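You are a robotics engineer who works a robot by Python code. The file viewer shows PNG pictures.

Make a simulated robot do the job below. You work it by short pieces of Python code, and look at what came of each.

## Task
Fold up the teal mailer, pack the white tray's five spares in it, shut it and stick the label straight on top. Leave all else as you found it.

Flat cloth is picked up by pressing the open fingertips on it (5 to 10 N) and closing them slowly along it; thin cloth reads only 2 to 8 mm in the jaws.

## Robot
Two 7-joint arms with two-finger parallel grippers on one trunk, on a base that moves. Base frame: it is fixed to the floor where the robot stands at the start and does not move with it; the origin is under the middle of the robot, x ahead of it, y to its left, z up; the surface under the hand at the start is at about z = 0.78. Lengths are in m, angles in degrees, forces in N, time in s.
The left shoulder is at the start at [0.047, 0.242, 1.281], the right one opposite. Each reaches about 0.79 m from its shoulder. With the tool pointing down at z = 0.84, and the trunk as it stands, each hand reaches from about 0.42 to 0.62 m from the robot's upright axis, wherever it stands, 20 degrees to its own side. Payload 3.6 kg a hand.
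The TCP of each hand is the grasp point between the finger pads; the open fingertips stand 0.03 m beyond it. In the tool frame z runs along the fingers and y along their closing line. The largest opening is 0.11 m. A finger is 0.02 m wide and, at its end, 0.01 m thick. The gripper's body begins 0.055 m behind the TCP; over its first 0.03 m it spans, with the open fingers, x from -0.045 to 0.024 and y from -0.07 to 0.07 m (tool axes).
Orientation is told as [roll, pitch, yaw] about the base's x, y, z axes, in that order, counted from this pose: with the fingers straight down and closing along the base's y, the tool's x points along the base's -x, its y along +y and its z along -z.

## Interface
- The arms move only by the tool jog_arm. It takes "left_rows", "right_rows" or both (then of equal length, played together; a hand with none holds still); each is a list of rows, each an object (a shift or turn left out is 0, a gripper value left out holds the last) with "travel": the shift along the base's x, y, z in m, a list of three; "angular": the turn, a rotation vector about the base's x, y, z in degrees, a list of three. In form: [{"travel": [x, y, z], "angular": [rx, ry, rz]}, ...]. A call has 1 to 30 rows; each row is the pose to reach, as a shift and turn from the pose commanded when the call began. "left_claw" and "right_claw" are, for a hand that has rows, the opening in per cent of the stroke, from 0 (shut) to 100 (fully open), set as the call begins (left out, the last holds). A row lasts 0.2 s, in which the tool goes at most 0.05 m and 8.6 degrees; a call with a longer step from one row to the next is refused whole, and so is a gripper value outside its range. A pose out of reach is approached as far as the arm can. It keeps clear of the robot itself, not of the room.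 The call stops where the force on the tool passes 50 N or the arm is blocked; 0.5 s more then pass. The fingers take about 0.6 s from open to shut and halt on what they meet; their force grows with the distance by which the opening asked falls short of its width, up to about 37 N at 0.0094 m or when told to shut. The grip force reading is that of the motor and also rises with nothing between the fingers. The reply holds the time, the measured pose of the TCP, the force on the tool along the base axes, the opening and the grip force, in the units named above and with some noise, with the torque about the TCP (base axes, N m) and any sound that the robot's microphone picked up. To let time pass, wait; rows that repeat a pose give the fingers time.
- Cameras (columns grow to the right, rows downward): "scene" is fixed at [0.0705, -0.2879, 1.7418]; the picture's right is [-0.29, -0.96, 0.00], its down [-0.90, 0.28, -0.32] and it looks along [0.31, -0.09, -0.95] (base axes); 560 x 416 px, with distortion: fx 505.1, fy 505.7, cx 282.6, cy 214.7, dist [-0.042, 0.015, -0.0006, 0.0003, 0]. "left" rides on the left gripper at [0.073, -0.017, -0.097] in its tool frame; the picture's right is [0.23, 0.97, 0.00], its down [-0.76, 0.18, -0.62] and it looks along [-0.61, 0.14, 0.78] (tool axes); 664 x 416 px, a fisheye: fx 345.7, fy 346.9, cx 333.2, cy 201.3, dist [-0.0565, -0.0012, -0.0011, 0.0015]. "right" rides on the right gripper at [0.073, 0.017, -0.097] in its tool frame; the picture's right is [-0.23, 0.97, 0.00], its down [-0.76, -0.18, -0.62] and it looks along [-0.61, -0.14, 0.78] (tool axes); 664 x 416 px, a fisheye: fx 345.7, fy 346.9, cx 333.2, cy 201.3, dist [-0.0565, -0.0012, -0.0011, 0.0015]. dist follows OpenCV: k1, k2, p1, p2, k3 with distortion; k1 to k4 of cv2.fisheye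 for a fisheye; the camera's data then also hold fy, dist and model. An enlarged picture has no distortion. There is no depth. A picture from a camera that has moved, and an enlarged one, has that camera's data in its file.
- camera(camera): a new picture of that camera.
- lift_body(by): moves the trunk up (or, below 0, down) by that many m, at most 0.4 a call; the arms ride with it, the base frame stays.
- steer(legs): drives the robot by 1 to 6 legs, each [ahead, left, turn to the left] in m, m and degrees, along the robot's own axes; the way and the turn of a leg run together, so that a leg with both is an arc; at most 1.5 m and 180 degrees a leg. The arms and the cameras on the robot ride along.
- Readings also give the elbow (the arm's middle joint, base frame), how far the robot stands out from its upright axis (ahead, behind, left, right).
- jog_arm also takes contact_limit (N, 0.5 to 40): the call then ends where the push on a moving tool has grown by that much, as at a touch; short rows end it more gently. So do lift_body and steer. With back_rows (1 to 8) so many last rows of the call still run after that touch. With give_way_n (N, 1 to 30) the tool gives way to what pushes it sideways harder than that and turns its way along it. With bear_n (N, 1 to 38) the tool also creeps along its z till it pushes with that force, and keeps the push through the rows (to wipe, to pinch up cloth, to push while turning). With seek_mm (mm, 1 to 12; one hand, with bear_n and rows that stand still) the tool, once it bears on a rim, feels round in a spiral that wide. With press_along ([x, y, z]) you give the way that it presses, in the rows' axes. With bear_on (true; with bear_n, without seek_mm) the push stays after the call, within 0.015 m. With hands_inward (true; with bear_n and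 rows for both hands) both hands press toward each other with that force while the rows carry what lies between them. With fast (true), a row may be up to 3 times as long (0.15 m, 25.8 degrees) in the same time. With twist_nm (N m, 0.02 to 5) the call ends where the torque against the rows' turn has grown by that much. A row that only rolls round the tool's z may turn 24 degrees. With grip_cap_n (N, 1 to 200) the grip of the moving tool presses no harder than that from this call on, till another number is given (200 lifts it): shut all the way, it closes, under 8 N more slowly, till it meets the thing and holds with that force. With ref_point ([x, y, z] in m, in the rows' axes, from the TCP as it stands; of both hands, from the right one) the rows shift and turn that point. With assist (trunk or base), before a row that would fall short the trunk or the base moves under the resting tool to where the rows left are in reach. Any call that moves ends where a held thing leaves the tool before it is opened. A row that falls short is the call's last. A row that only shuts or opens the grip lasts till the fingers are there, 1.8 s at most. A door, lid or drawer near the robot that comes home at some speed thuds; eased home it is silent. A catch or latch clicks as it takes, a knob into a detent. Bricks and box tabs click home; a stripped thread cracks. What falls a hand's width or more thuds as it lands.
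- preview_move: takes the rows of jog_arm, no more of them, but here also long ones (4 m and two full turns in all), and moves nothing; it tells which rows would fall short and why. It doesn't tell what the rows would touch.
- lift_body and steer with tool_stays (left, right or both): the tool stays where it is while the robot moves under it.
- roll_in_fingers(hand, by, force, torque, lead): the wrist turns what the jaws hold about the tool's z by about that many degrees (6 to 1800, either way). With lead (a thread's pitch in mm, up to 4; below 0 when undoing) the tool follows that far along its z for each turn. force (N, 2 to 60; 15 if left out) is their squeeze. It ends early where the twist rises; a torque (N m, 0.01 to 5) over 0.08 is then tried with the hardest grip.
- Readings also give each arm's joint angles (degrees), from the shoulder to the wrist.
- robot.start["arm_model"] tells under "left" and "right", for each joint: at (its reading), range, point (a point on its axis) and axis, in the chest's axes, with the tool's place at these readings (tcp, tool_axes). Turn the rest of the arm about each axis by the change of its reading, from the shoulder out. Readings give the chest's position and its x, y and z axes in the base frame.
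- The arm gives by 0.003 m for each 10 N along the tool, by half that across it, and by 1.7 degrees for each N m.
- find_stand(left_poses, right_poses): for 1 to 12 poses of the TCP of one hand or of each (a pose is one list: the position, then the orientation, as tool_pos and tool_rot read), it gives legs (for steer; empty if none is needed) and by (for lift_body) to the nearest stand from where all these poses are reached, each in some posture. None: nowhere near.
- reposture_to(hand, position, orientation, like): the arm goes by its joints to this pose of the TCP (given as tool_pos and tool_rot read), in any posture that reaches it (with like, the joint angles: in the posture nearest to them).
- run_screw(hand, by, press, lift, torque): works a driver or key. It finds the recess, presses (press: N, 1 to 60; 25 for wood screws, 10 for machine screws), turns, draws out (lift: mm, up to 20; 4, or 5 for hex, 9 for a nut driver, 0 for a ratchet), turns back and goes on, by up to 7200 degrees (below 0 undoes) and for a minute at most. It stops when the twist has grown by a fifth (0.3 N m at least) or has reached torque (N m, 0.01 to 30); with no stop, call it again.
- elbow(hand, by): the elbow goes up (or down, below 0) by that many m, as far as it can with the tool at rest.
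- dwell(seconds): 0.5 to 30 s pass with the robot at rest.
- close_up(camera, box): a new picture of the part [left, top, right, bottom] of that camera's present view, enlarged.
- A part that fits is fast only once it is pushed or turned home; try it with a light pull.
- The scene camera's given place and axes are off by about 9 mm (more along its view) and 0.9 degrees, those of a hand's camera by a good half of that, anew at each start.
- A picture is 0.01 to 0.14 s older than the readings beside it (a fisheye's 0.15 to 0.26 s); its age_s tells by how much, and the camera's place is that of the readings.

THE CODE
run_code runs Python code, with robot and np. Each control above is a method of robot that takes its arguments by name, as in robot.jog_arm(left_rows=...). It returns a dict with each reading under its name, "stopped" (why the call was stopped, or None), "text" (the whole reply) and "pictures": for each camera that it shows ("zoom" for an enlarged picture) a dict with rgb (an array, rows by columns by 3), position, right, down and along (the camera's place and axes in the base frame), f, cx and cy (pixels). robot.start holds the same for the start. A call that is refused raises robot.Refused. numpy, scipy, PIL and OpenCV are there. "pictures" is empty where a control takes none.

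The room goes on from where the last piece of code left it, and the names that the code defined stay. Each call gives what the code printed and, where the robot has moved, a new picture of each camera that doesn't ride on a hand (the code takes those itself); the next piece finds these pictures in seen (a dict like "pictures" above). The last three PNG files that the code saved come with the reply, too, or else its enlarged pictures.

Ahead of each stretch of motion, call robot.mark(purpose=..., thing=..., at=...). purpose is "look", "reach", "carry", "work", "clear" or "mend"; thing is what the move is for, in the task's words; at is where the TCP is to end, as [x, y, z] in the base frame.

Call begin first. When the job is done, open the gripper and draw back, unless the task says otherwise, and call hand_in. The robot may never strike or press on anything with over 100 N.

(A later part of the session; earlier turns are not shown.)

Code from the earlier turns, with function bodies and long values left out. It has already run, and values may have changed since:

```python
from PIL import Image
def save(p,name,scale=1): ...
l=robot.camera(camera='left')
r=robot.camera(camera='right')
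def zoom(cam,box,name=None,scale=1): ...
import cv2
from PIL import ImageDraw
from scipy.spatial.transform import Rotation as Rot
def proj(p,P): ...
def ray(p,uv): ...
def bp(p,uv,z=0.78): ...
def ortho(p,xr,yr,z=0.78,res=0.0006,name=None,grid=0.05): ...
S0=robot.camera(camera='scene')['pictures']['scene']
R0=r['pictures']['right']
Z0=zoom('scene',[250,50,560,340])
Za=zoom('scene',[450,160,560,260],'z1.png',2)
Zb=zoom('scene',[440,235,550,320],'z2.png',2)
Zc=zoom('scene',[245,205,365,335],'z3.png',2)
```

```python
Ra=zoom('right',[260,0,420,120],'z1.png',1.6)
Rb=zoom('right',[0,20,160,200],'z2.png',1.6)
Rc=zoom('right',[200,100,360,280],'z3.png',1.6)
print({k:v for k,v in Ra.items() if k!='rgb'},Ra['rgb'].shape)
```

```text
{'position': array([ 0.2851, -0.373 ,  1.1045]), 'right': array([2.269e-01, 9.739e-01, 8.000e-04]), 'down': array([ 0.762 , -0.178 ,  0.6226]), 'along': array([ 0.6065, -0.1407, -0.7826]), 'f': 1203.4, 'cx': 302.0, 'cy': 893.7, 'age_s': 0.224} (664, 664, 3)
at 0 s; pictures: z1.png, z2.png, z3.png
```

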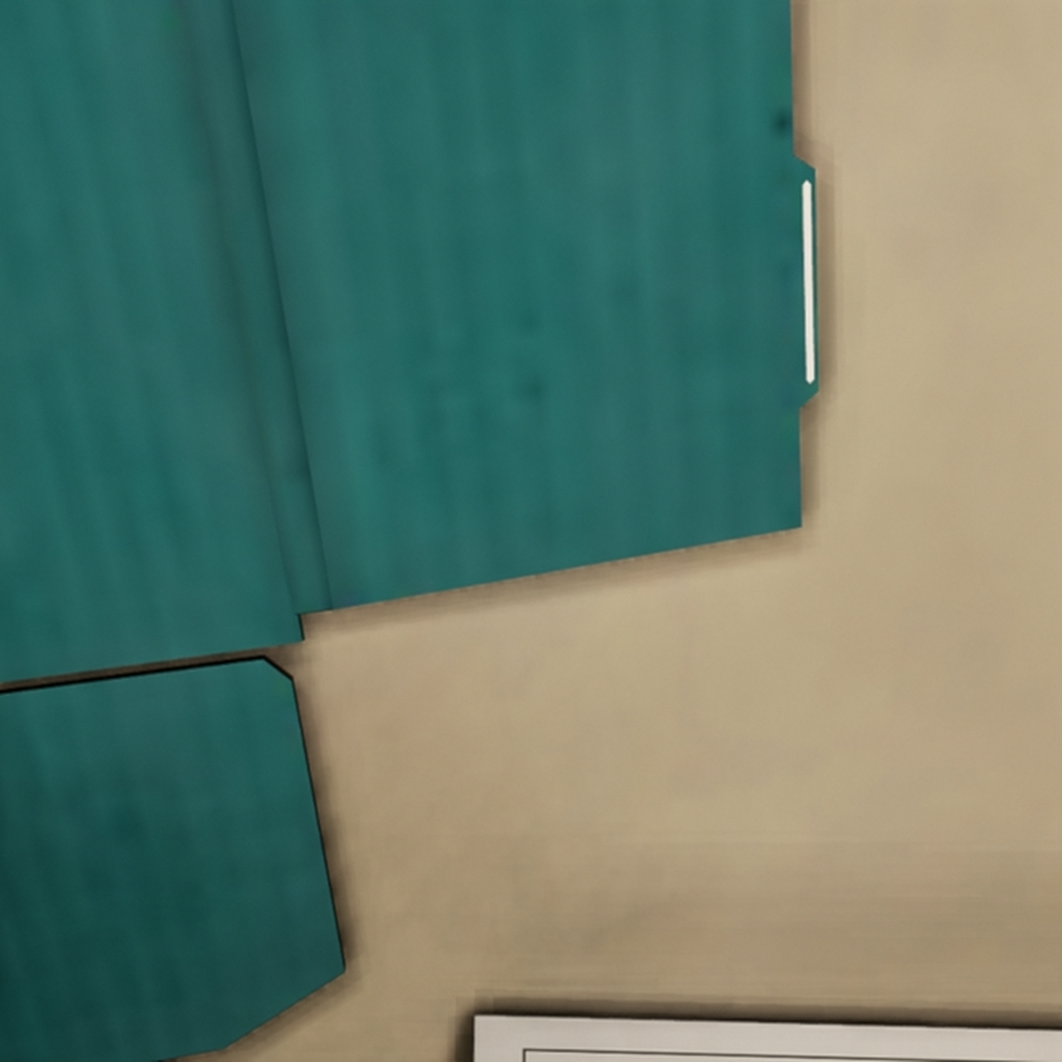

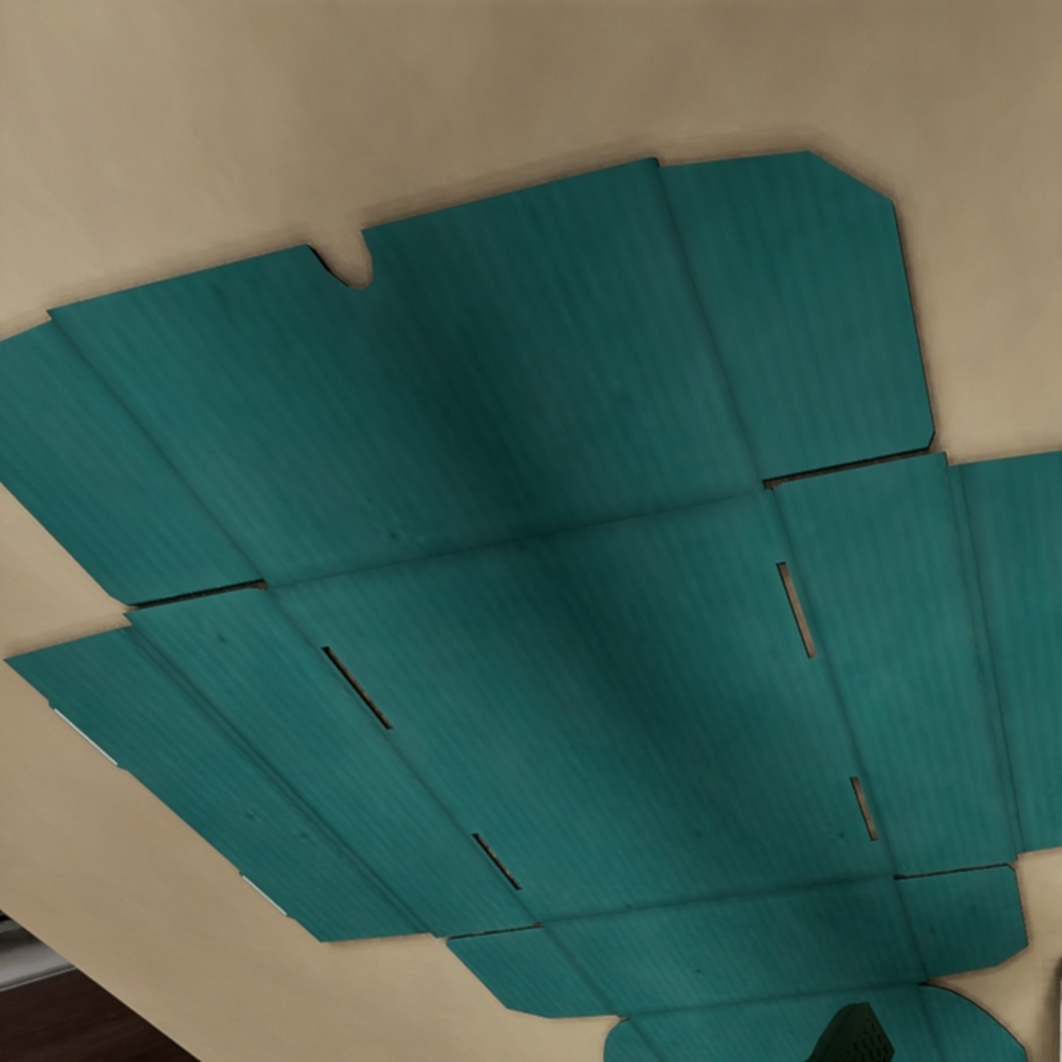

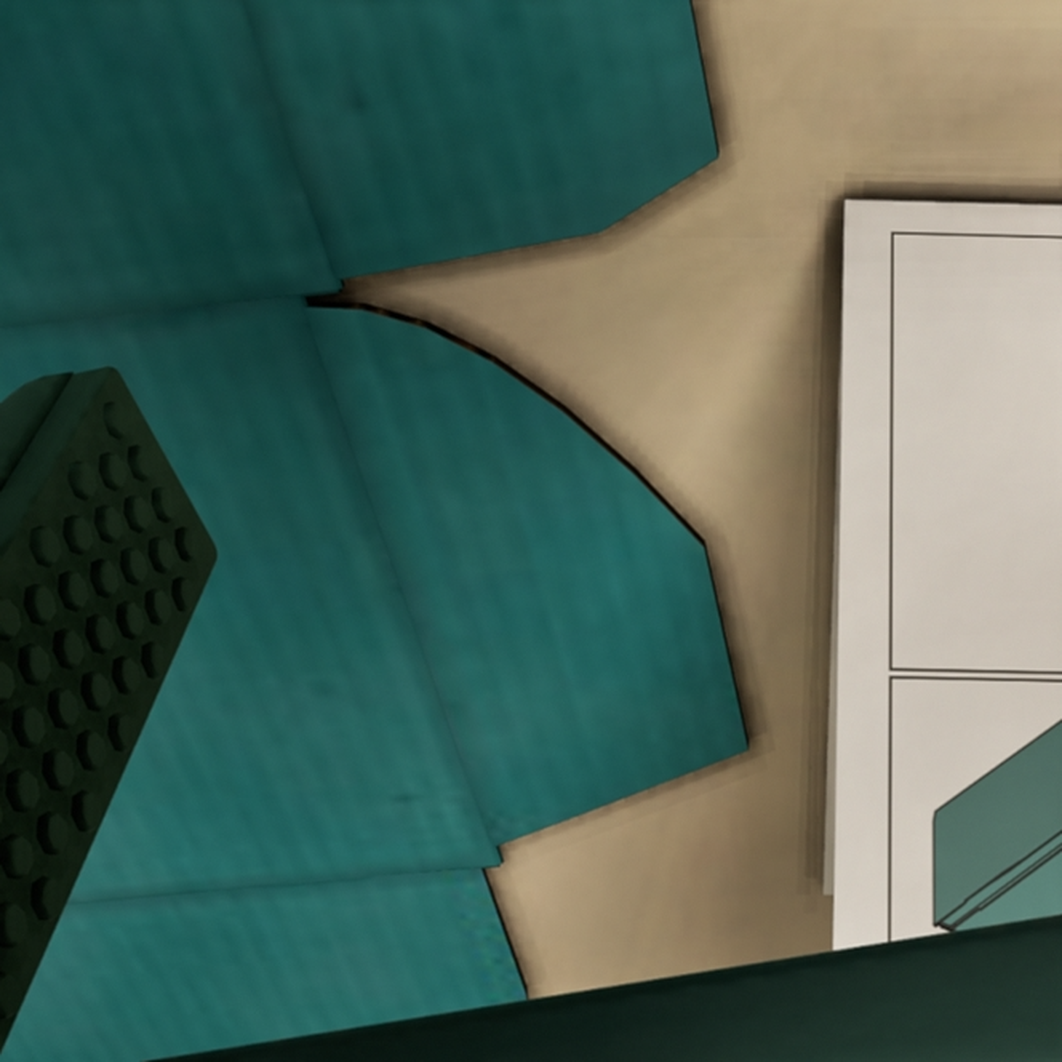

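```python
def U(p,s): return ((p[0]+0.5)/s-0.5,(p[1]+0.5)/s-0.5)
def tri(obs):
    A=np.zeros((3,3)); b=np.zeros(3)
    for p,uv in obs:
        d=ray(p,uv); M=np.eye(3)-np.outer(d,d); A+=M; b+=M@p['position']
    X=np.linalg.solve(A,b)
    return X,[np.linalg.norm(np.cross(X-p['position'],ray(p,uv))) for p,uv in obs]
pts={
'Rfs_near':[(Za,U((321,746),2)),(Rb,U((325,647),1.6))],
'Rfs_far':[(Za,U((275,609),2)),(Rb,U((388.5,728),1.6))],
'Rbs_near':[(Za,U((203,401.5),2)),(Rb,U((475.5,834),1.6))],
'Rbs_far':[(Za,U((158,271.5),2)),(Rb,U((519,888),1.6))],
'Lfs_near':[(Zc,U((892,452),2)),(Rb,U((782,563.5),1.6))],
'Lfs_far':[(Zc,U((864,342),2)),(Rb,U((812,656.5),1.6))],
'Rin_near':[(Za,U((1005,669),2)),(Rb,U((5,660),1.6))],
'Rin_far':[(Za,U((774,85),2)),(Rb,U((321,941),1.6))],
'Rout_near':[(Za,U((692,767),2)),(Rb,U((123,613),1.6))],
'Lout_near':[(Zc,U((635,586),2)),(Rb,U((946,452),1.6))],
'Lin_far':[(Zc,U((260,129),2)),(Ra,U((801,526),1.6))],
'Ltab_far':[(Zc,U((267,191),2)),(Ra,U((810,382),1.6))],
'Ltab_far2':[(Zc,U((283,272),2)),(Ra,U((806,180),1.6))],
'front_R':[(Zb,U((559,628),2)),(Rb,U((47,311),1.6))],
'earFL_tip':[(Zc,U((691,780),2)),(Rb,U((892,202),1.6))],
'earFL_in':[(Zc,U((650,606),2)),(Rb,U((934,432),1.6))],
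'earBR_tip':[(Z0,U((847,286),2)),(Rb,U((508,1009),1.6))],
'cutFR':[(Zb,U((431,252),2)),(Rb,U((267,588),1.6))],
'cutFL':[(Zc,U((901,529),2)),(Rb,U((766,490),1.6))],
'cutBR':[(Za,U((143,186),2)),(Rb,U((540,924),1.6))],
}
for k,o in pts.items():
    X,e=tri(o); print(k,X.round(4),np.round(e,4), bp(o[0][0],o[0][1],0.782).round(4), bp(o[1][0],o[1][1],0.782).round(4))
```

```text
Rfs_near [ 0.1973 -0.7225  0.7898] [0.0027 0.0027] [ 0.2006 -0.7279  0.782 ] [ 0.1932 -0.7287  0.782 ]
Rfs_far [ 0.2308 -0.7249  0.7918] [0.0033 0.0033] [ 0.2353 -0.7314  0.782 ] [ 0.2265 -0.7331  0.782 ]
Rbs_near [ 0.2837 -0.7299  0.7916] [0.0039 0.0039] [ 0.2896 -0.7362  0.782 ] [ 0.2801 -0.7379  0.782 ]
Rbs_far [ 0.3166 -0.7322  0.7929] [0.0051 0.0051] [ 0.3245 -0.7394  0.782 ] [ 0.3128 -0.7414  0.782 ]
Lfs_near [ 0.2206 -0.484   0.7955] [0.0018 0.0018] [ 0.2219 -0.485   0.782 ] [ 0.2184 -0.4907  0.782 ]
Lfs_far [ 0.2531 -0.485   0.8047] [0.0015 0.0015] [ 0.2568 -0.4884  0.782 ] [ 0.2514 -0.495   0.782 ]
Rin_near [ 0.1656 -0.8872  0.787 ] [0.0044 0.0044] [ 0.17   -0.8933  0.782 ] [ 0.1606 -0.891   0.782 ]
Rin_far [ 0.3173 -0.9018  0.7883] [0.0065 0.0065] [ 0.3256 -0.9084  0.782 ] [ 0.3116 -0.9073  0.782 ]
Rout_near [ 0.1663 -0.805   0.7876] [0.0037 0.0037] [ 0.1699 -0.8105  0.782 ] [ 0.1616 -0.8091  0.782 ]
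Lout_near [ 0.2056 -0.4009  0.7855] [0.0036 0.0036] [ 0.2061 -0.3976  0.782 ] [ 0.2044 -0.4049  0.782 ]
Lin_far [ 0.3917 -0.3344  0.7215] [0.0048 0.0048] [ 0.377  -0.3301  0.782 ] [ 0.3709 -0.342   0.782 ]
Ltab_far [ 0.3641 -0.3309  0.742 ] [0.0053 0.0053] [ 0.3569 -0.3266  0.782 ] [ 0.3513 -0.3381  0.782 ]
Ltab_far2 [ 0.3331 -0.3287  0.7564] [0.0055 0.0055] [ 0.3304 -0.3241  0.782 ] [ 0.3258 -0.3355  0.782 ]
front_R [ 0.0989 -0.719   0.7858] [0.0019 0.0019] [ 0.1003 -0.7222  0.782 ] [ 0.0957 -0.7212  0.782 ]
earFL_tip [ 0.1471 -0.399   0.7808] [0.0034 0.0034] [ 0.1471 -0.3955  0.782 ] [ 0.1474 -0.4024  0.782 ]
earFL_in [ 0.1989 -0.4037  0.7835] [0.0038 0.0038] [ 0.1991 -0.4001  0.782 ] [ 0.1983 -0.4078  0.782 ]
earBR_tip [ 0.3899 -0.8236  0.7897] [0.006 0.006] [ 0.3989 -0.8293  0.782 ] [ 0.386  -0.8315  0.782 ]
cutFR [ 0.175  -0.7245  0.7898] [0.0022 0.0022] [ 0.1776 -0.7297  0.782 ] [ 0.1708 -0.7312  0.782 ]
cutFL [ 0.1985 -0.4798  0.7903] [0.0019 0.0019] [ 0.199  -0.4797  0.782 ] [ 0.1968 -0.4846  0.782 ]
cutBR [ 0.3385 -0.7375  0.7943] [0.0047 0.0047] [ 0.3468 -0.745   0.782 ] [ 0.3359 -0.7492  0.782 ]
at 0 s; pictures: none, as the robot has not moved
```

```python
from scipy.optimize import least_squares
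def adj(p,e):
    # e: 3 translation + 3 rotation (rad) in camera axes
    R=np.stack([p['right'],p['down'],p['along']],1)
    u,s,vt=np.linalg.svd(R); R=u@vt
    R2=R@Rot.from_rotvec(e[3:6]).as_matrix()
    q=dict(p); q['position']=p['position']+R@e[:3]; q['right'],q['down'],q['along']=R2.T
    return q
# name: (ukey,su,vkey,sv,hkey)
mod={
'Rfs_near':('s2',-1,'sv',-1,None),'Rfs_far':('s1',-1,'sv',-1,None),'Rbs_near':('s1',1,'sv',-1,None),'Rbs_far':('s2',1,'sv',-1,None),
'Lfs_near':('s2',-1,'sv',1,None),'Lfs_far':('s1',-1,'sv',1,None),'Lbs_near':('s1',1,'sv',1,None),'Lbs_far':('s2',1,'sv',1,None),
'Rin_near':('a2',-1,'vin',-1,'hRin'),'Rin_far':('a2',1,'vin',-1,'hRin'),'Lin_near':('a2',-1,'vin',1,'hLin'),'Lin_far':('a2',1,'vin',1,'hLin'),
'Rout_near':('a1',-1,'vout',-1,'hRout'),'Rout_far':('a1',1,'vout',-1,'hRout'),'Lout_near':('a1',-1,'vout',1,'hLout'),'Lout_far':('a1',1,'vout',1,'hLout'),
'front_R':('uf',-1,'vf',-1,'hF'),'front_L':('uf',-1,'vf',1,'hF'),
'earFL_tip':('ue',-1,'ve',1,'hFL'),'earFR_tip':('ue',-1,'ve',-1,'hFR'),'earBR_tip':('ue',1,'ve',-1,'hBR'),'earBL_tip':('ue',1,'ve',1,'hBL'),
'cutFR':('a',-1,'b',-1,None),'cutFL':('a',-1,'b',1,None),'cutBR':('a',1,'b',-1,None),'cutBL':('a',1,'b',1,None),
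'dustL':('ud',1,'vd',1,'hDL'),'dustR':('ud',1,'vd',-1,'hDR'),'dust2L':('ud2',1,'vd',1,'hDL2'),'dust2R':('ud2',1,'vd',-1,'hDR2'),
'lidL':('ul',1,'vl',1,'hLid'),'lidR':('ul',1,'vl',-1,'hLid'),'backL':('ub',1,'vb',1,'hB'),'backR':('ub',1,'vb',-1,'hB'),
}
obs={k:list(v) for k,v in pts.items() if k in mod}
obs['Lbs_near']=[(Rb,U((854.5,777.5),1.6))]; obs['Lbs_far']=[(Rb,U((874.5,839.5),1.6))]
obs['Lin_near']=[(Zc,U((362,621),2))]; obs['Rout_far']=[(Za,U((455,121),2))]; obs['Lout_far']=[(Ra,U((303,639),1.6))]
obs['front_L']=[(Rb,U((658,157),1.6))]; obs['earFR_tip']=[(Zb,U((904,455),2))]
obs['earBL_tip']=[(Ra,U((344,970),1.6)),(Rc,U((718,155),1.6)),(Rb,U((1027,944),1.6))]
obs['cutBL']=[(Rb,U((895,876),1.6))]
obs['dustL']=[(Rc,U((748,747),1.6))]; obs['dust2L']=[(Rc,U((705,543),1.6))]
obs['dustR']=[(Z0,U((760,116),2))]; obs['dust2R']=[(Z0,U((784,188),2))]
obs['lidL']=[(Rc,U((501,864),1.6))]; obs['lidR']=[(Z0,U((664,98),2))]
obs['backL']=[(Rc,U((341,292),1.6))]; obs['backR']=[(Z0,U((737,284),2))]
par=dict(x=0.266,y=-0.613,yaw=-0.08,z=0.783,s1=0.027,s2=0.061,sv=0.121,a2=0.078,vin=0.285,a1=0.083,vout=0.207,uf=0.163,vf=0.124,ue=0.14,ve=0.205,a=0.085,b=0.124,ud=0.3,vd=0.187,ud2=0.25,ul=0.33,vl=0.115,ub=0.163,vb=0.124)
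for k,m in mod.items():
    if m[4]: par[m[4]]=0.0
keys=list(par)
def res(x):
    P=dict(zip(keys,x)); es=x[len(keys):len(keys)+6]; er=x[len(keys)+6:]
    c,s=np.cos(P['yaw']),np.sin(P['yaw']); out=[]
    for k,m in mod.items():
        u=P[m[0]]*m[1]; v=P[m[2]]*m[3]; h=P[m[4]] if m[4] else 0
        X=np.array([P['x']+c*u-s*v,P['y']+s*u+c*v,P['z']+h])
        for p,uv in obs[k]:
            q=adj(p,es if p['position'][2]>1.5 else er)
            out+=list((proj(q,X)-uv)/0.7)
    out+=list(es[:3]/0.006)+list(es[3:]/0.01)+list(er[:3]/0.003)+list(er[3:]/0.006)+[(P['z']-0.783)/0.004]
    out+=[P[k]/0.05 for k in keys if k[0]=='h']
    return np.array(out)
sol=least_squares(res,np.r_[[par[k] for k in keys],np.zeros(12)],loss='soft_l1')
cov=np.linalg.inv(sol.jac.T@sol.jac)
for i,k in enumerate(keys): print(k,round(sol.x[i],4),'+-',round(cov[i,i]**.5,4))
print(sol.x[len(keys):].round(4), np.abs(sol.fun).max(), np.std(sol.fun))
```

```text
x 0.2624 +- 0.0046
y -0.6185 +- 0.0045
yaw -0.1002 +- 0.0064
z 0.7778 +- 0.0066
s1 0.0273 +- 0.0004
s2 0.0618 +- 0.0007
sv 0.1219 +- 0.0014
a2 0.0779 +- 0.0009
vin 0.29 +- 0.0034
a1 0.0853 +- 0.001
vout 0.2078 +- 0.0024
uf 0.1624 +- 0.0019
vf 0.1262 +- 0.0015
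ue 0.1441 +- 0.0017
ve 0.2046 +- 0.0024
a 0.0846 +- 0.001
b 0.1258 +- 0.0015
ud 0.2951 +- 0.0037
vd 0.1862 +- 0.0022
ud2 0.2341 +- 0.0029
ul 0.3265 +- 0.004
vl 0.1177 +- 0.0015
ub 0.1633 +- 0.002
vb 0.1251 +- 0.0016
hRin -0.0008 +- 0.0006
hLin 0.0003 +- 0.0015
hRout -0.0008 +- 0.0005
hLout -0.0006 +- 0.0011
hF -0.0013 +- 0.0006
hFL -0.0007 +- 0.001
hFR 0.0006 +- 0.0009
hBR -0.0008 +- 0.001
hBL -0.001 +- 0.001
hDL -0.0005 +- 0.0018
hDR -0.0001 +- 0.0024
hDL2 -0.0011 +- 0.0018
hDR2 -0.0046 +- 0.0023
hLid -0.0003 +- 0.0015
hB -0.0008 +- 0.0014
[ 0.0024 -0.0068  0.0042 -0.0133  0.0073  0.0113  0.0007  0.0004 -0.0049
  0.0053  0.0058 -0.0003] 1.6339915461734533 0.581988638773642
at 0 s; pictures: none, as the robot has not moved
```

```python
AM=robot.start['arm_model']
ST=dict(robot.start)
R_DOWN=np.array([[-1,0,0],[0,1,0],[0,0,-1.]])
def rpy2R(rpy): return Rot.from_euler('xyz',rpy,degrees=True).as_matrix()@R_DOWN
def R2rpy(R): return Rot.from_matrix(R@R_DOWN.T).as_euler('xyz',degrees=True)
def rv(axis,deg):
    a=np.asarray(axis,float); a=a/np.linalg.norm(a); t=np.radians(deg)
    K=np.array([[0,-a[2],a[1]],[a[2],0,-a[0]],[-a[1],a[0],0]])
    return np.eye(3)+np.sin(t)*K+(1-np.cos(t))*K@K
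def orth(R):
    u,s,vt=np.linalg.svd(R); return u@vt
def fk(h,q,chest):
    m=AM[h]; R=chest[1].copy(); t=chest[0].copy(); P=[];A=[]
    for i in range(7):
        p=np.array(m['point'][i]); a=np.array(m['axis'][i])
        P.append(R@p+t); A.append(R@a)
        Ri=rv(a,q[i]-m['at'][i]); t=t+R@(p-Ri@p); R=R@Ri
    return R@np.array(m['tcp'])+t, R@orth(np.array(m['tool_axes']).T), np.array(P), np.array(A)
def chest_of(s): return np.array(s['chest position']), orth(np.array(s['chest axes']).T)
for h in ('left','right'):
    p,R,P,A=fk(h,ST[h+'_joint angles'],chest_of(ST)); print(p.round(4),R2rpy(R).round(1),P[3].round(3))
def ik(h,p,R,q0,chest,it=60,center=0.0):
    rg=np.array(AM[h]['range']); q=np.array(q0,float); mid=rg.mean(1); half=(rg[:,1]-rg[:,0])/2
    for k in range(it):
        pp,RR,P,A=fk(h,q,chest)
        e=np.r_[p-pp,0.3*Rot.from_matrix(R@RR.T).as_rotvec()]
        if np.linalg.norm(e)<2e-4 and (center==0 or k>it-15): break
        J=np.vstack([np.cross(A,pp-P).T,0.3*A.T])
        Jp=J.T@np.linalg.inv(J@J.T+2e-4*np.eye(6))
        dq=Jp@e
        if center and k<it-15:
            g=-((q-mid)/half)**5*center
            dq+=(np.eye(7)-Jp@J)@g
        n=np.abs(dq).max()
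        if n>0.35: dq*=0.35/n
        q=np.clip(q+np.degrees(dq),rg[:,0],rg[:,1])
    pp,RR,P,A=fk(h,q,chest)
    e=np.r_[p-pp,0.3*Rot.from_matrix(R@RR.T).as_rotvec()]
    return q,np.linalg.norm(e),P
def margin(h,q):
    rg=np.array(AM[h]['range']); return np.minimum(q-rg[:,0],rg[:,1]-q).min()
rng=np.random.default_rng(0)
def allik(h,p,R,chest,n=12):
    rg=np.array(AM[h]['range']); out=[]
    for i in range(n):
        q0=rng.uniform(rg[:,0]*0.8,rg[:,1]*0.8); q0[0]=rng.uniform(10,90); q0[1]=rng.uniform(20,70); q0[2]=rng.uniform(-70,10); q0[3]=90
        q,e,P=ik(h,np.array(p),R,q0,chest,center=0.3)
        if e<1e-3 and not any(np.abs(q-o[0]).max()<25 for o in out): out.append((q,margin(h,q),P[3]))
    return sorted(out,key=lambda o:-o[1])
ch=chest_of(ST)
import time; t=time.time()
for p,rpy in [((0.26,-0.05,0.81),(0,0,90)),((0.42,-0.05,0.84),(0,0,90)),((0.42,-0.29,0.81),(0,0,0)),((0.42,-0.29,0.81),(0,0,180)),((0.58,-0.16,0.81),(0,0,90)),((0.42,-0.1,0.84),(0,0,0))]:
    print(p,rpy)
    for q,m,el in allik('right',p,rpy2R(rpy),ch)[:3]: print('   ',q.round(0),round(m),el.round(2))
print(time.time()-t)
```

```text
[ 0.2794 -0.0534  0.9857] [ 0.   0.1 -0. ] [0.355 0.221 1.228]
[ 0.3574 -0.3888  1.0091] [ 0.1 -0.   0.1] [ 0.108 -0.473  1.078]
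(0.26, -0.05, 0.81) (0, 0, 90)
    [  39.   22.  -87.  108.   69. -106.   29.] 36 [ 0.22 -0.33  1.04]
    [   4.    8.  -47.  108.   50. -127.    3.] 31 [ 0.07 -0.26  0.97]
    [ -7.  -6. -33. 108. 125. 126.  75.] 17 [ 0.01 -0.2   0.97]
(0.42, -0.05, 0.84) (0, 0, 90)
    [ 55.  16. -82.  83.  83. -98.   7.] 39 [ 0.29 -0.3   1.09]
    [  69.   15. -103.   83. -136.   81.  141.] 28 [ 0.32 -0.3   1.15]
    [ 20. -12. -22.  83. 130. 128.  68.] 11 [ 0.16 -0.17  1.  ]
(0.42, -0.29, 0.81) (0, 0, 0)
    [  23.   34.  -34.   89.   72. -106.   60.] 55 [ 0.16 -0.4   1.04]
    [ 40.  45. -64.  89.  80. -88.  66.] 55 [ 0.2  -0.45  1.1 ]
    [  15.   10.   -3.   89.   53. -122.   45.] 33 [ 0.13 -0.3   0.98]
(0.42, -0.29, 0.81) (0, 0, 180)
    [  51.   48.  -81.   89.   83.  -79. -113.] 55 [ 0.22 -0.45  1.13]
    [  65.   48. -102.   89. -131.   68.   31.] 33 [ 0.25 -0.45  1.16]
    [ 17.  -7.  17.  89. 127. 122. -59.] 16 [ 0.14 -0.21  0.98]
(0.58, -0.16, 0.81) (0, 0, 90)
(0.42, -0.1, 0.84) (0, 0, 0)
    [  47.   22.  -70.   88.   80. -105.   92.] 45 [ 0.26 -0.34  1.07]
    [  22.    1.  -28.   88.   56. -130.   75.] 24 [ 0.17 -0.23  0.99]
    [ 16. -16.  -9.  88. 120. 128. 143.] 7 [ 0.14 -0.15  1.  ]
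2.800438165664673
at 0 s; pictures: none, as the robot has not moved
```

```python
BX=dict(zip(keys,sol.x)); E_scene=sol.x[len(keys):len(keys)+6].copy(); E_right=sol.x[len(keys)+6:].copy()
def upd(r,show=True):
    global ST
    for k,v in r.items():
        if k not in('pictures','text'): ST[k]=v
    if show: print(r['text'])
    return r
robot.mark(purpose='reach',thing='teal mailer',at=[0.15,-0.95,1.0])
r=upd(robot.steer(legs=[[-0.136,-0.585,-5.7]]))
L1=robot.camera(camera='left')['pictures']['left']; R1=robot.camera(camera='right')['pictures']['right']
save(L1,'l.png',1.5); save(R1,'r.png',1.5)
```

```text
time_s: 4.7
left_tool_pos: [0.1033, -0.6568, 0.9859]
left_tool_rot: [0.2, 0.0, -6.4]
left_force: [-0.3, -0.3, -0.5]
left_moment: [0.0, 0.0, 0.01]
left_grip_width: 0.11
left_grasp_force: 0.0
left_joint angles: [85.7, 1.5, -103.0, 110.5, 106.7, -97.1, 140.6]
left_elbow: [0.2105, -0.3931, 1.226]
right_tool_pos: [0.1424, -0.9981, 1.0069]
right_tool_rot: [0.0, 0.0, -6.4]
right_force: [0.4, -1.3, 0.1]
right_moment: [0.02, -0.01, 0.0]
right_grip_width: 0.1099
right_grasp_force: 0.1
right_joint angles: [12.9, 47.5, 0.9, 119.6, 161.3, 163.9, 129.5]
right_elbow: [-0.1132, -1.0538, 1.0763]
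trunk travel left (down, up): [-0.396, 0.368]
robot x, y, heading: [-0.1688, -0.5718, -6.4]
stands out: [0.422, 0.292, 0.3, 0.549]
chest position: [-0.1414, -0.5756, 1.2819]
chest axes: [[0.9909, -0.1111, -0.0758], [0.1115, 0.9938, 0.0008], [0.0753, -0.0092, 0.9971]]
at 5 s; pictures: scene, l.png, r.png
```

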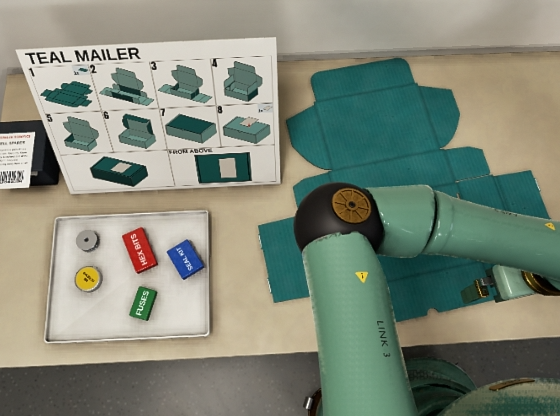

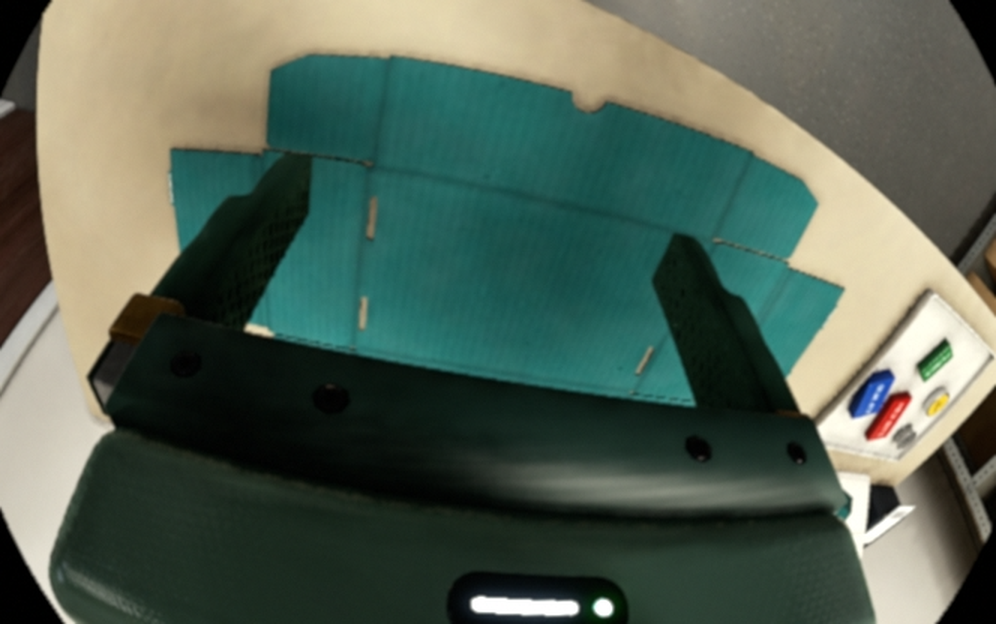

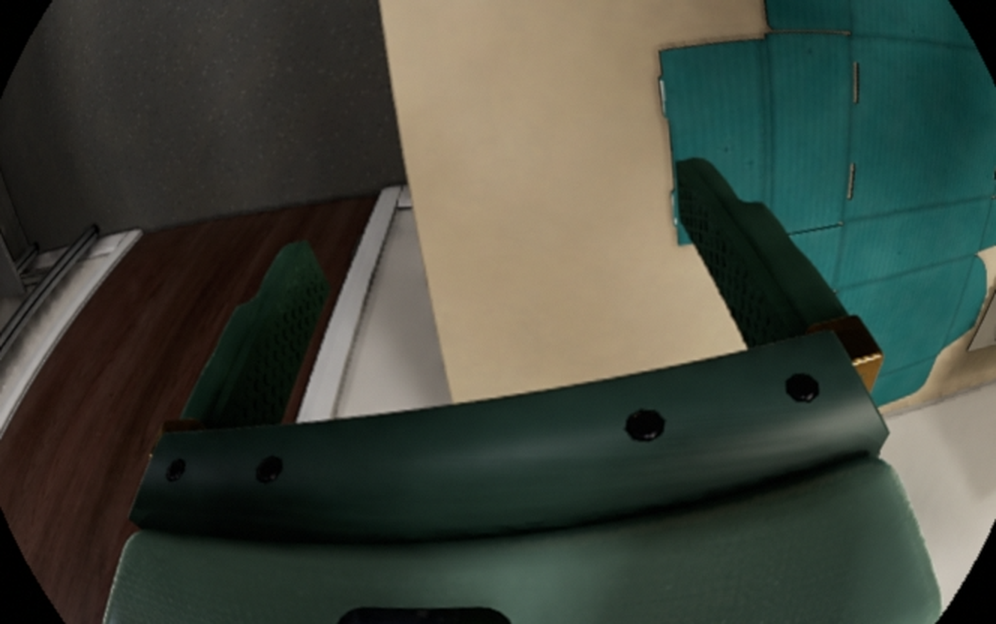

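```python
La=zoom('left',[100,20,320,240],'z1.png',1.6)
Lb=zoom('left',[370,70,570,270],'z2.png',1.6)
Rd=zoom('right',[420,0,610,190],'z3.png',1.6)
```

```text
at 5 s; pictures: z1.png, z2.png, z3.png
```

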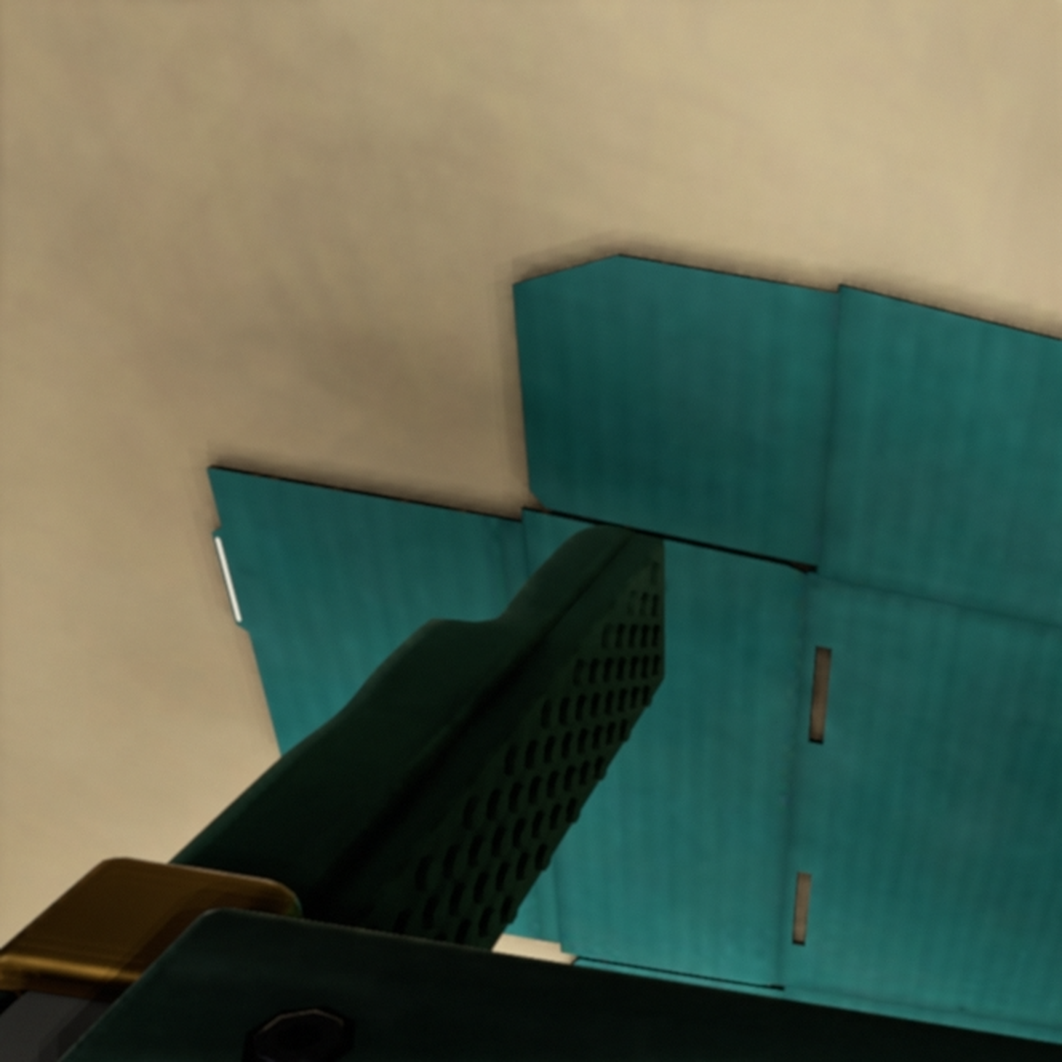

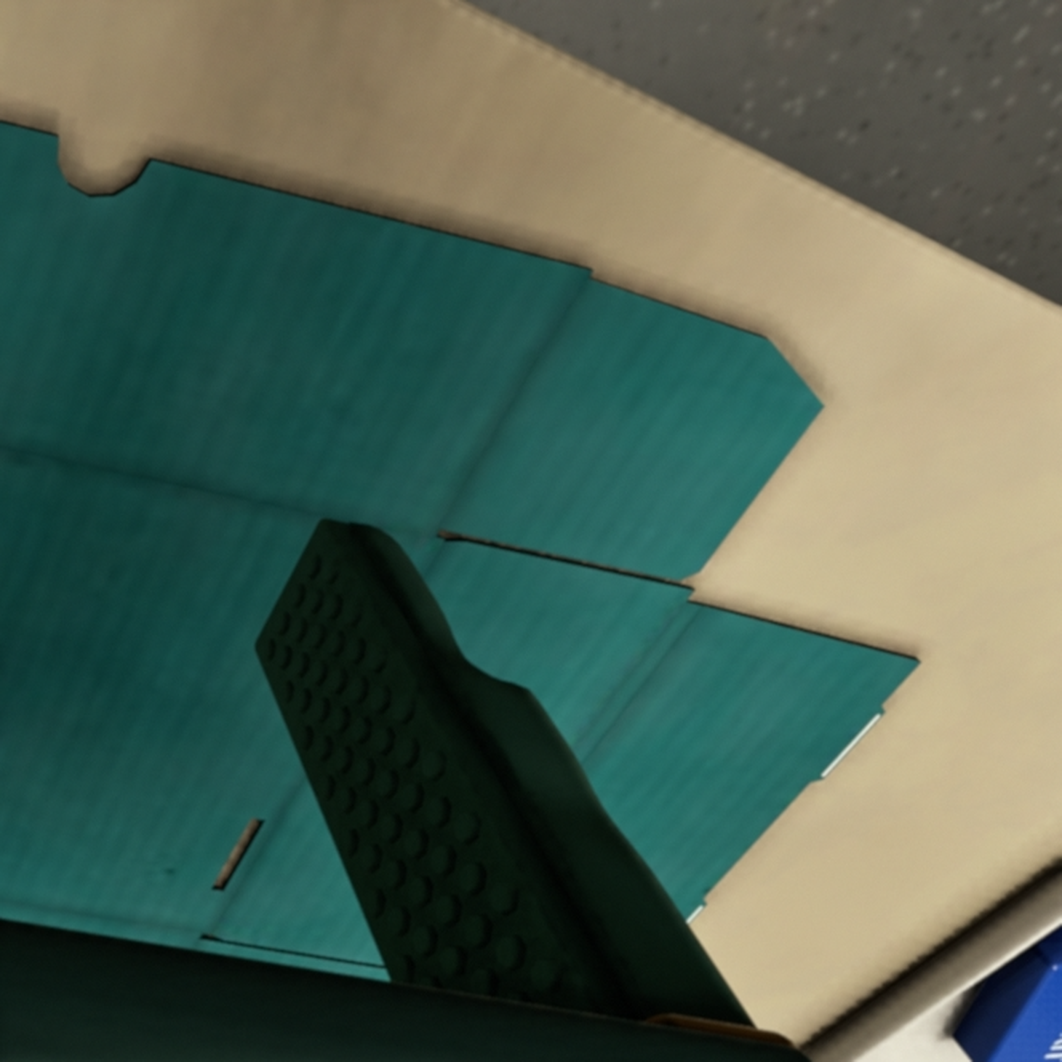

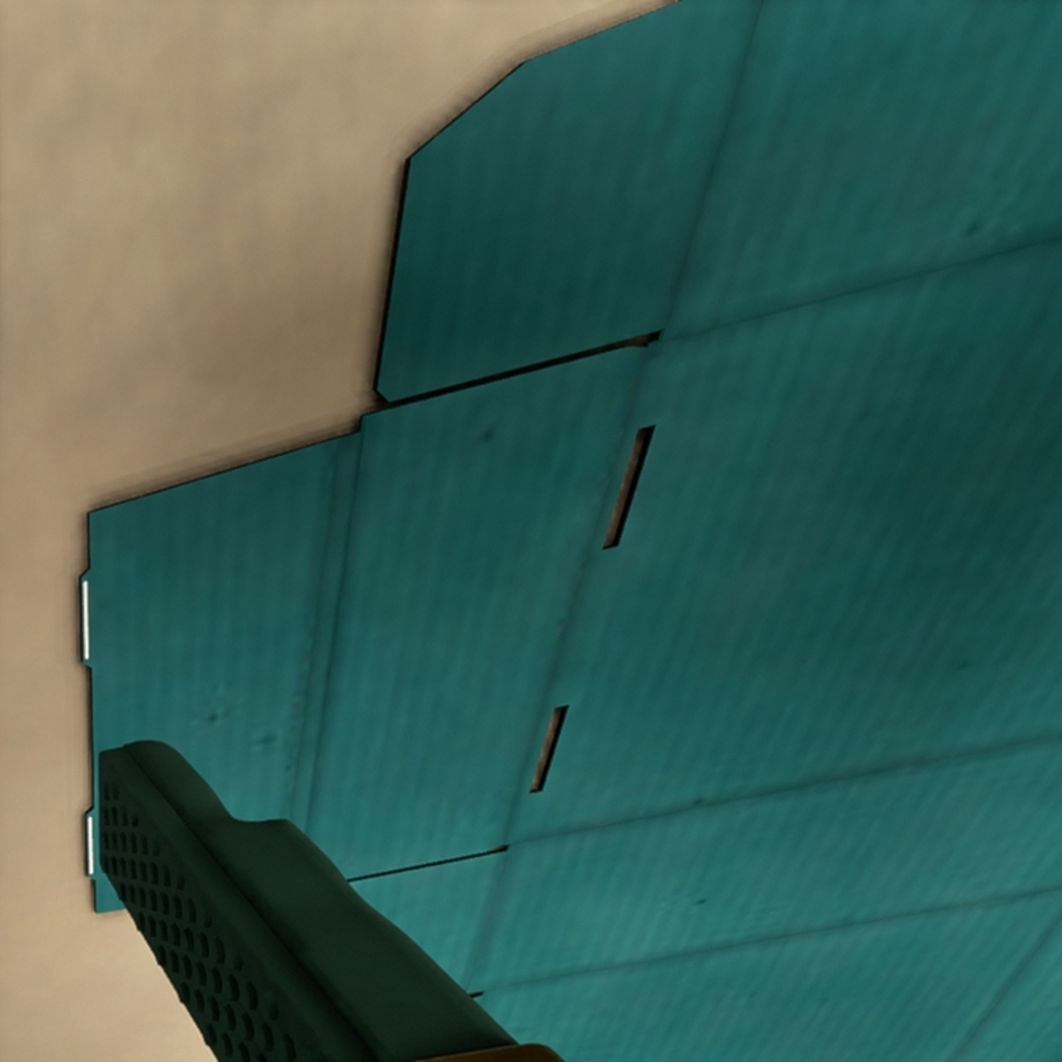

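```python
Fa=zoom('right',[110,140,250,300],'z1.png',1.4)
Ztray=zoom('scene',[40,200,220,345],'z2.png',2)
Zs=zoom('scene',[165,90,295,195],'z3.png',2)
```

```text
at 5 s; pictures: z1.png, z2.png, z3.png
```

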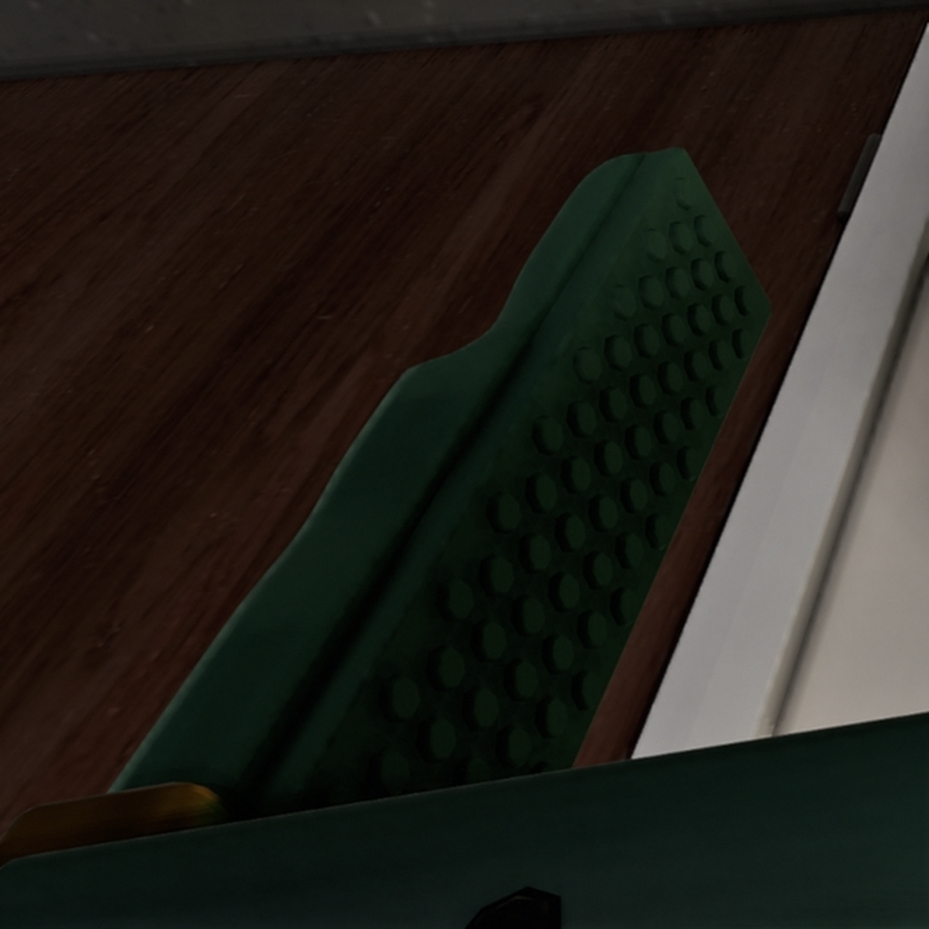

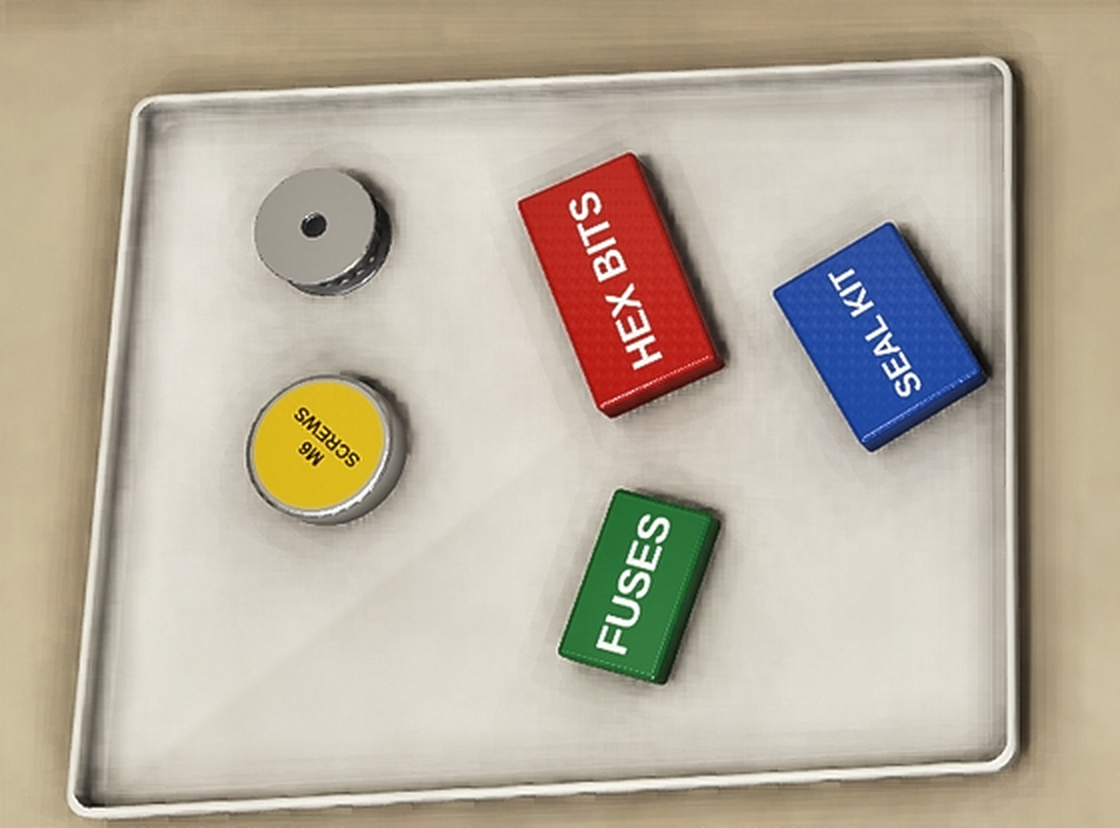

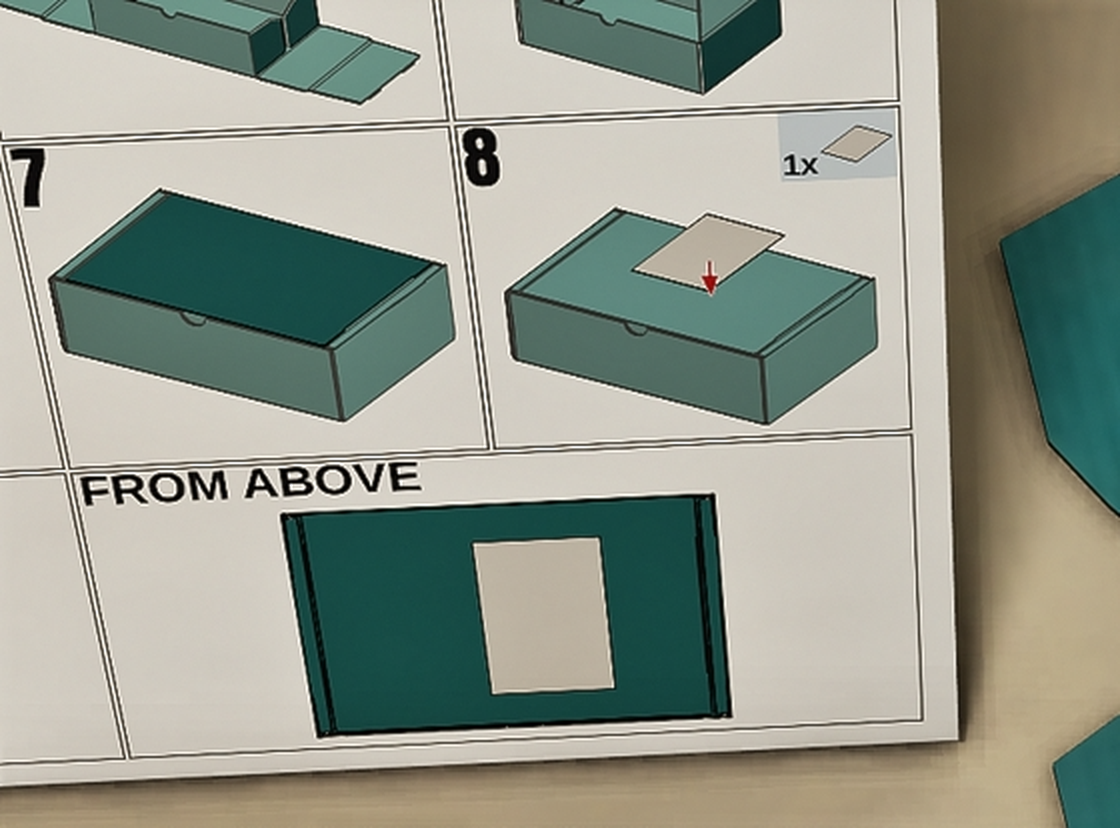

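```python
def addo(k,p,uv,s): obs.setdefault(k,[]).append((p,U(uv,s)))
for k,uv in {'front_R':(839,286),'earFR_tip':(514,286),'Rin_near':(208,468),'Rout_near':(523,509),'cutFR':(817,572),'Rfs_near':(823.5,647),'Rfs_far':(816,743),'Rbs_near':(804,873),'Rbs_far':(798.5,944),'cutBR':(783,986)}.items(): addo(k,La,uv,1.6)
for k,uv in {'front_L':(592,270),'earFL_tip':(824,406),'Lin_near':(920,662),'Lout_near':(694,589),'cutFL':(438,536),'Lbs_near':(257.5,820),'Lbs_far':(218,888.5),'cutBL':(202,936)}.items(): addo(k,Lb,uv,1.6)
for k,uv in {'earFR_tip':(410,159),'Rin_near':(90,513),'Rin_far':(96,912),'Rout_near':(364,416),'cutFR':(659,340),'Rfs_near':(647,427),'Rfs_far':(610,548),'Rbs_near':(561.5,706.5),'Rbs_far':(536,792.5),'cutBR':(508,845)}.items(): addo(k,Rd,uv,1.6)
def toolpose(h,s=None):
    s=s or ST; return np.array(s[h+'_tool_pos']), rpy2R(s[h+'_tool_rot'])
TL1=toolpose('left'); TR1=toolpose('right')
fing=[(La,TL1,(0.01,-0.055,0.03),U((663,541),1.6)),(La,TL1,(-0.01,-0.055,0.03),U((664,679),1.6)),(Lb,TL1,(0.01,0.055,0.03),U((322,519),1.6)),(Lb,TL1,(-0.01,0.055,0.03),U((255,647),1.6)),
(Rd,TR1,(0.01,0.055,0.03),U((99,750),1.6)),(Rd,TR1,(-0.01,0.055,0.03),U((102,867),1.6)),(Fa,TR1,(0.01,-0.055,0.03),U((684,147),1.4)),(Fa,TR1,(-0.01,-0.055,0.03),U((771,309),1.4))]
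for p in (Za,Zb,Zc,Z0): p['cam']='s'; p['view']=0
for p in (Ra,Rb,Rc): p['cam']='r'; p['view']=1
for p in (La,Lb): p['cam']='l'; p['view']=2
for p in (Rd,Fa): p['cam']='r'; p['view']=3
def ba(nview,zprior=(0.783,0.004)):
    ks=[k for k in par if k[0]!='h']; n=len(ks)
    def res(x):
        P=dict(zip(ks,x)); E={'s':x[n:n+6],'r':x[n+6:n+12],'l':x[n+12:n+18]}; fz=x[n+18:n+21]; V=x[n+21:].reshape(-1,6)
        c,s=np.cos(P['yaw']),np.sin(P['yaw']); out=[]; cache={}
        for k,m in mod.items():
            u=P[m[0]]*m[1]; v=P[m[2]]*m[3]; h=-0.0006 if m[4] else 0
            X=np.array([P['x']+c*u-s*v,P['y']+s*u+c*v,P['z']+h])
            for p,uv in obs[k]:
                if id(p) not in cache: cache[id(p)]=adj(p,E[p['cam']]+(V[p['view']] if p['view'] else 0))
                out+=list((proj(cache[id(p)],X)-uv)/0.8)
        for p,T,pt,uv in fing:
            pt=np.array(pt)+fz*np.array([np.sign(pt[0]),np.sign(pt[1]),1])
            out+=list((proj(adj(p,E[p['cam']]),T[0]+T[1]@pt)-uv)/1.5)
        out+=list(E['s'][:3]/0.006)+list(E['s'][3:]/0.01)
        for c_ in 'rl': out+=list(E[c_][:3]/0.003)+list(E[c_][3:]/0.006)
        out+=list(fz/0.001)+[(P['z']-zprior[0])/zprior[1]]
        for v in V: out+=list(v[:3]/0.0007)+list(v[3:]/0.0015)
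        return np.array(out)
    so=least_squares(res,np.r_[[BX[k] for k in ks],np.zeros(21+6*nview)],loss='soft_l1')
    cov=np.linalg.inv(so.jac.T@so.jac)
    print(' '.join('%s=%.4f(%.0f)'%(k,so.x[i],cov[i,i]**.5*1e4) for i,k in enumerate(ks)))
    x=so.x; E={'scene':x[n:n+6],'right':x[n+6:n+12],'left':x[n+12:n+18]}
    print({k:v.round(4) for k,v in E.items()},'fz',x[n+18:n+21].round(4)); print(x[n+21:].reshape(-1,6).round(4)); print(np.abs(so.fun).max(),np.std(so.fun))
    return dict(zip(ks,x)),E
BX,EC=ba(4)
```

```text
x=0.2653(11) y=-0.6142(6) yaw=-0.1047(16) z=0.7792(18) s1=0.0269(2) s2=0.0609(2) sv=0.1201(3) a2=0.0768(2) vin=0.2857(5) a1=0.0840(2) vout=0.2046(4) uf=0.1597(3) vf=0.1239(3) ue=0.1417(3) ve=0.2017(4) a=0.0836(2) b=0.1241(3) ud=0.2909(8) vd=0.1835(4) ud2=0.2303(6) ul=0.3221(9) vl=0.1159(4) ub=0.1608(4) vb=0.1233(4)
{'scene': array([ 0.0002, -0.0064,  0.0185, -0.0106,  0.0087,  0.0156]), 'right': array([ 0.0024,  0.0003, -0.0003,  0.0043,  0.0029,  0.0024]), 'left': array([ 0.0007,  0.0038, -0.003 ,  0.0019,  0.0075, -0.0028])} fz [-0.0005 -0.0001  0.0001]
[[-0.      0.     -0.      0.     -0.      0.    ]
 [-0.0001  0.0002  0.0001  0.     -0.0003  0.    ]
 [ 0.0003 -0.0006 -0.      0.0006  0.0006 -0.0006]
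 [ 0.      0.0003 -0.0002 -0.0002  0.0003  0.    ]]
3.080178740284541 0.6241519301836521
at 5 s; pictures: none, as the robot has not moved
```

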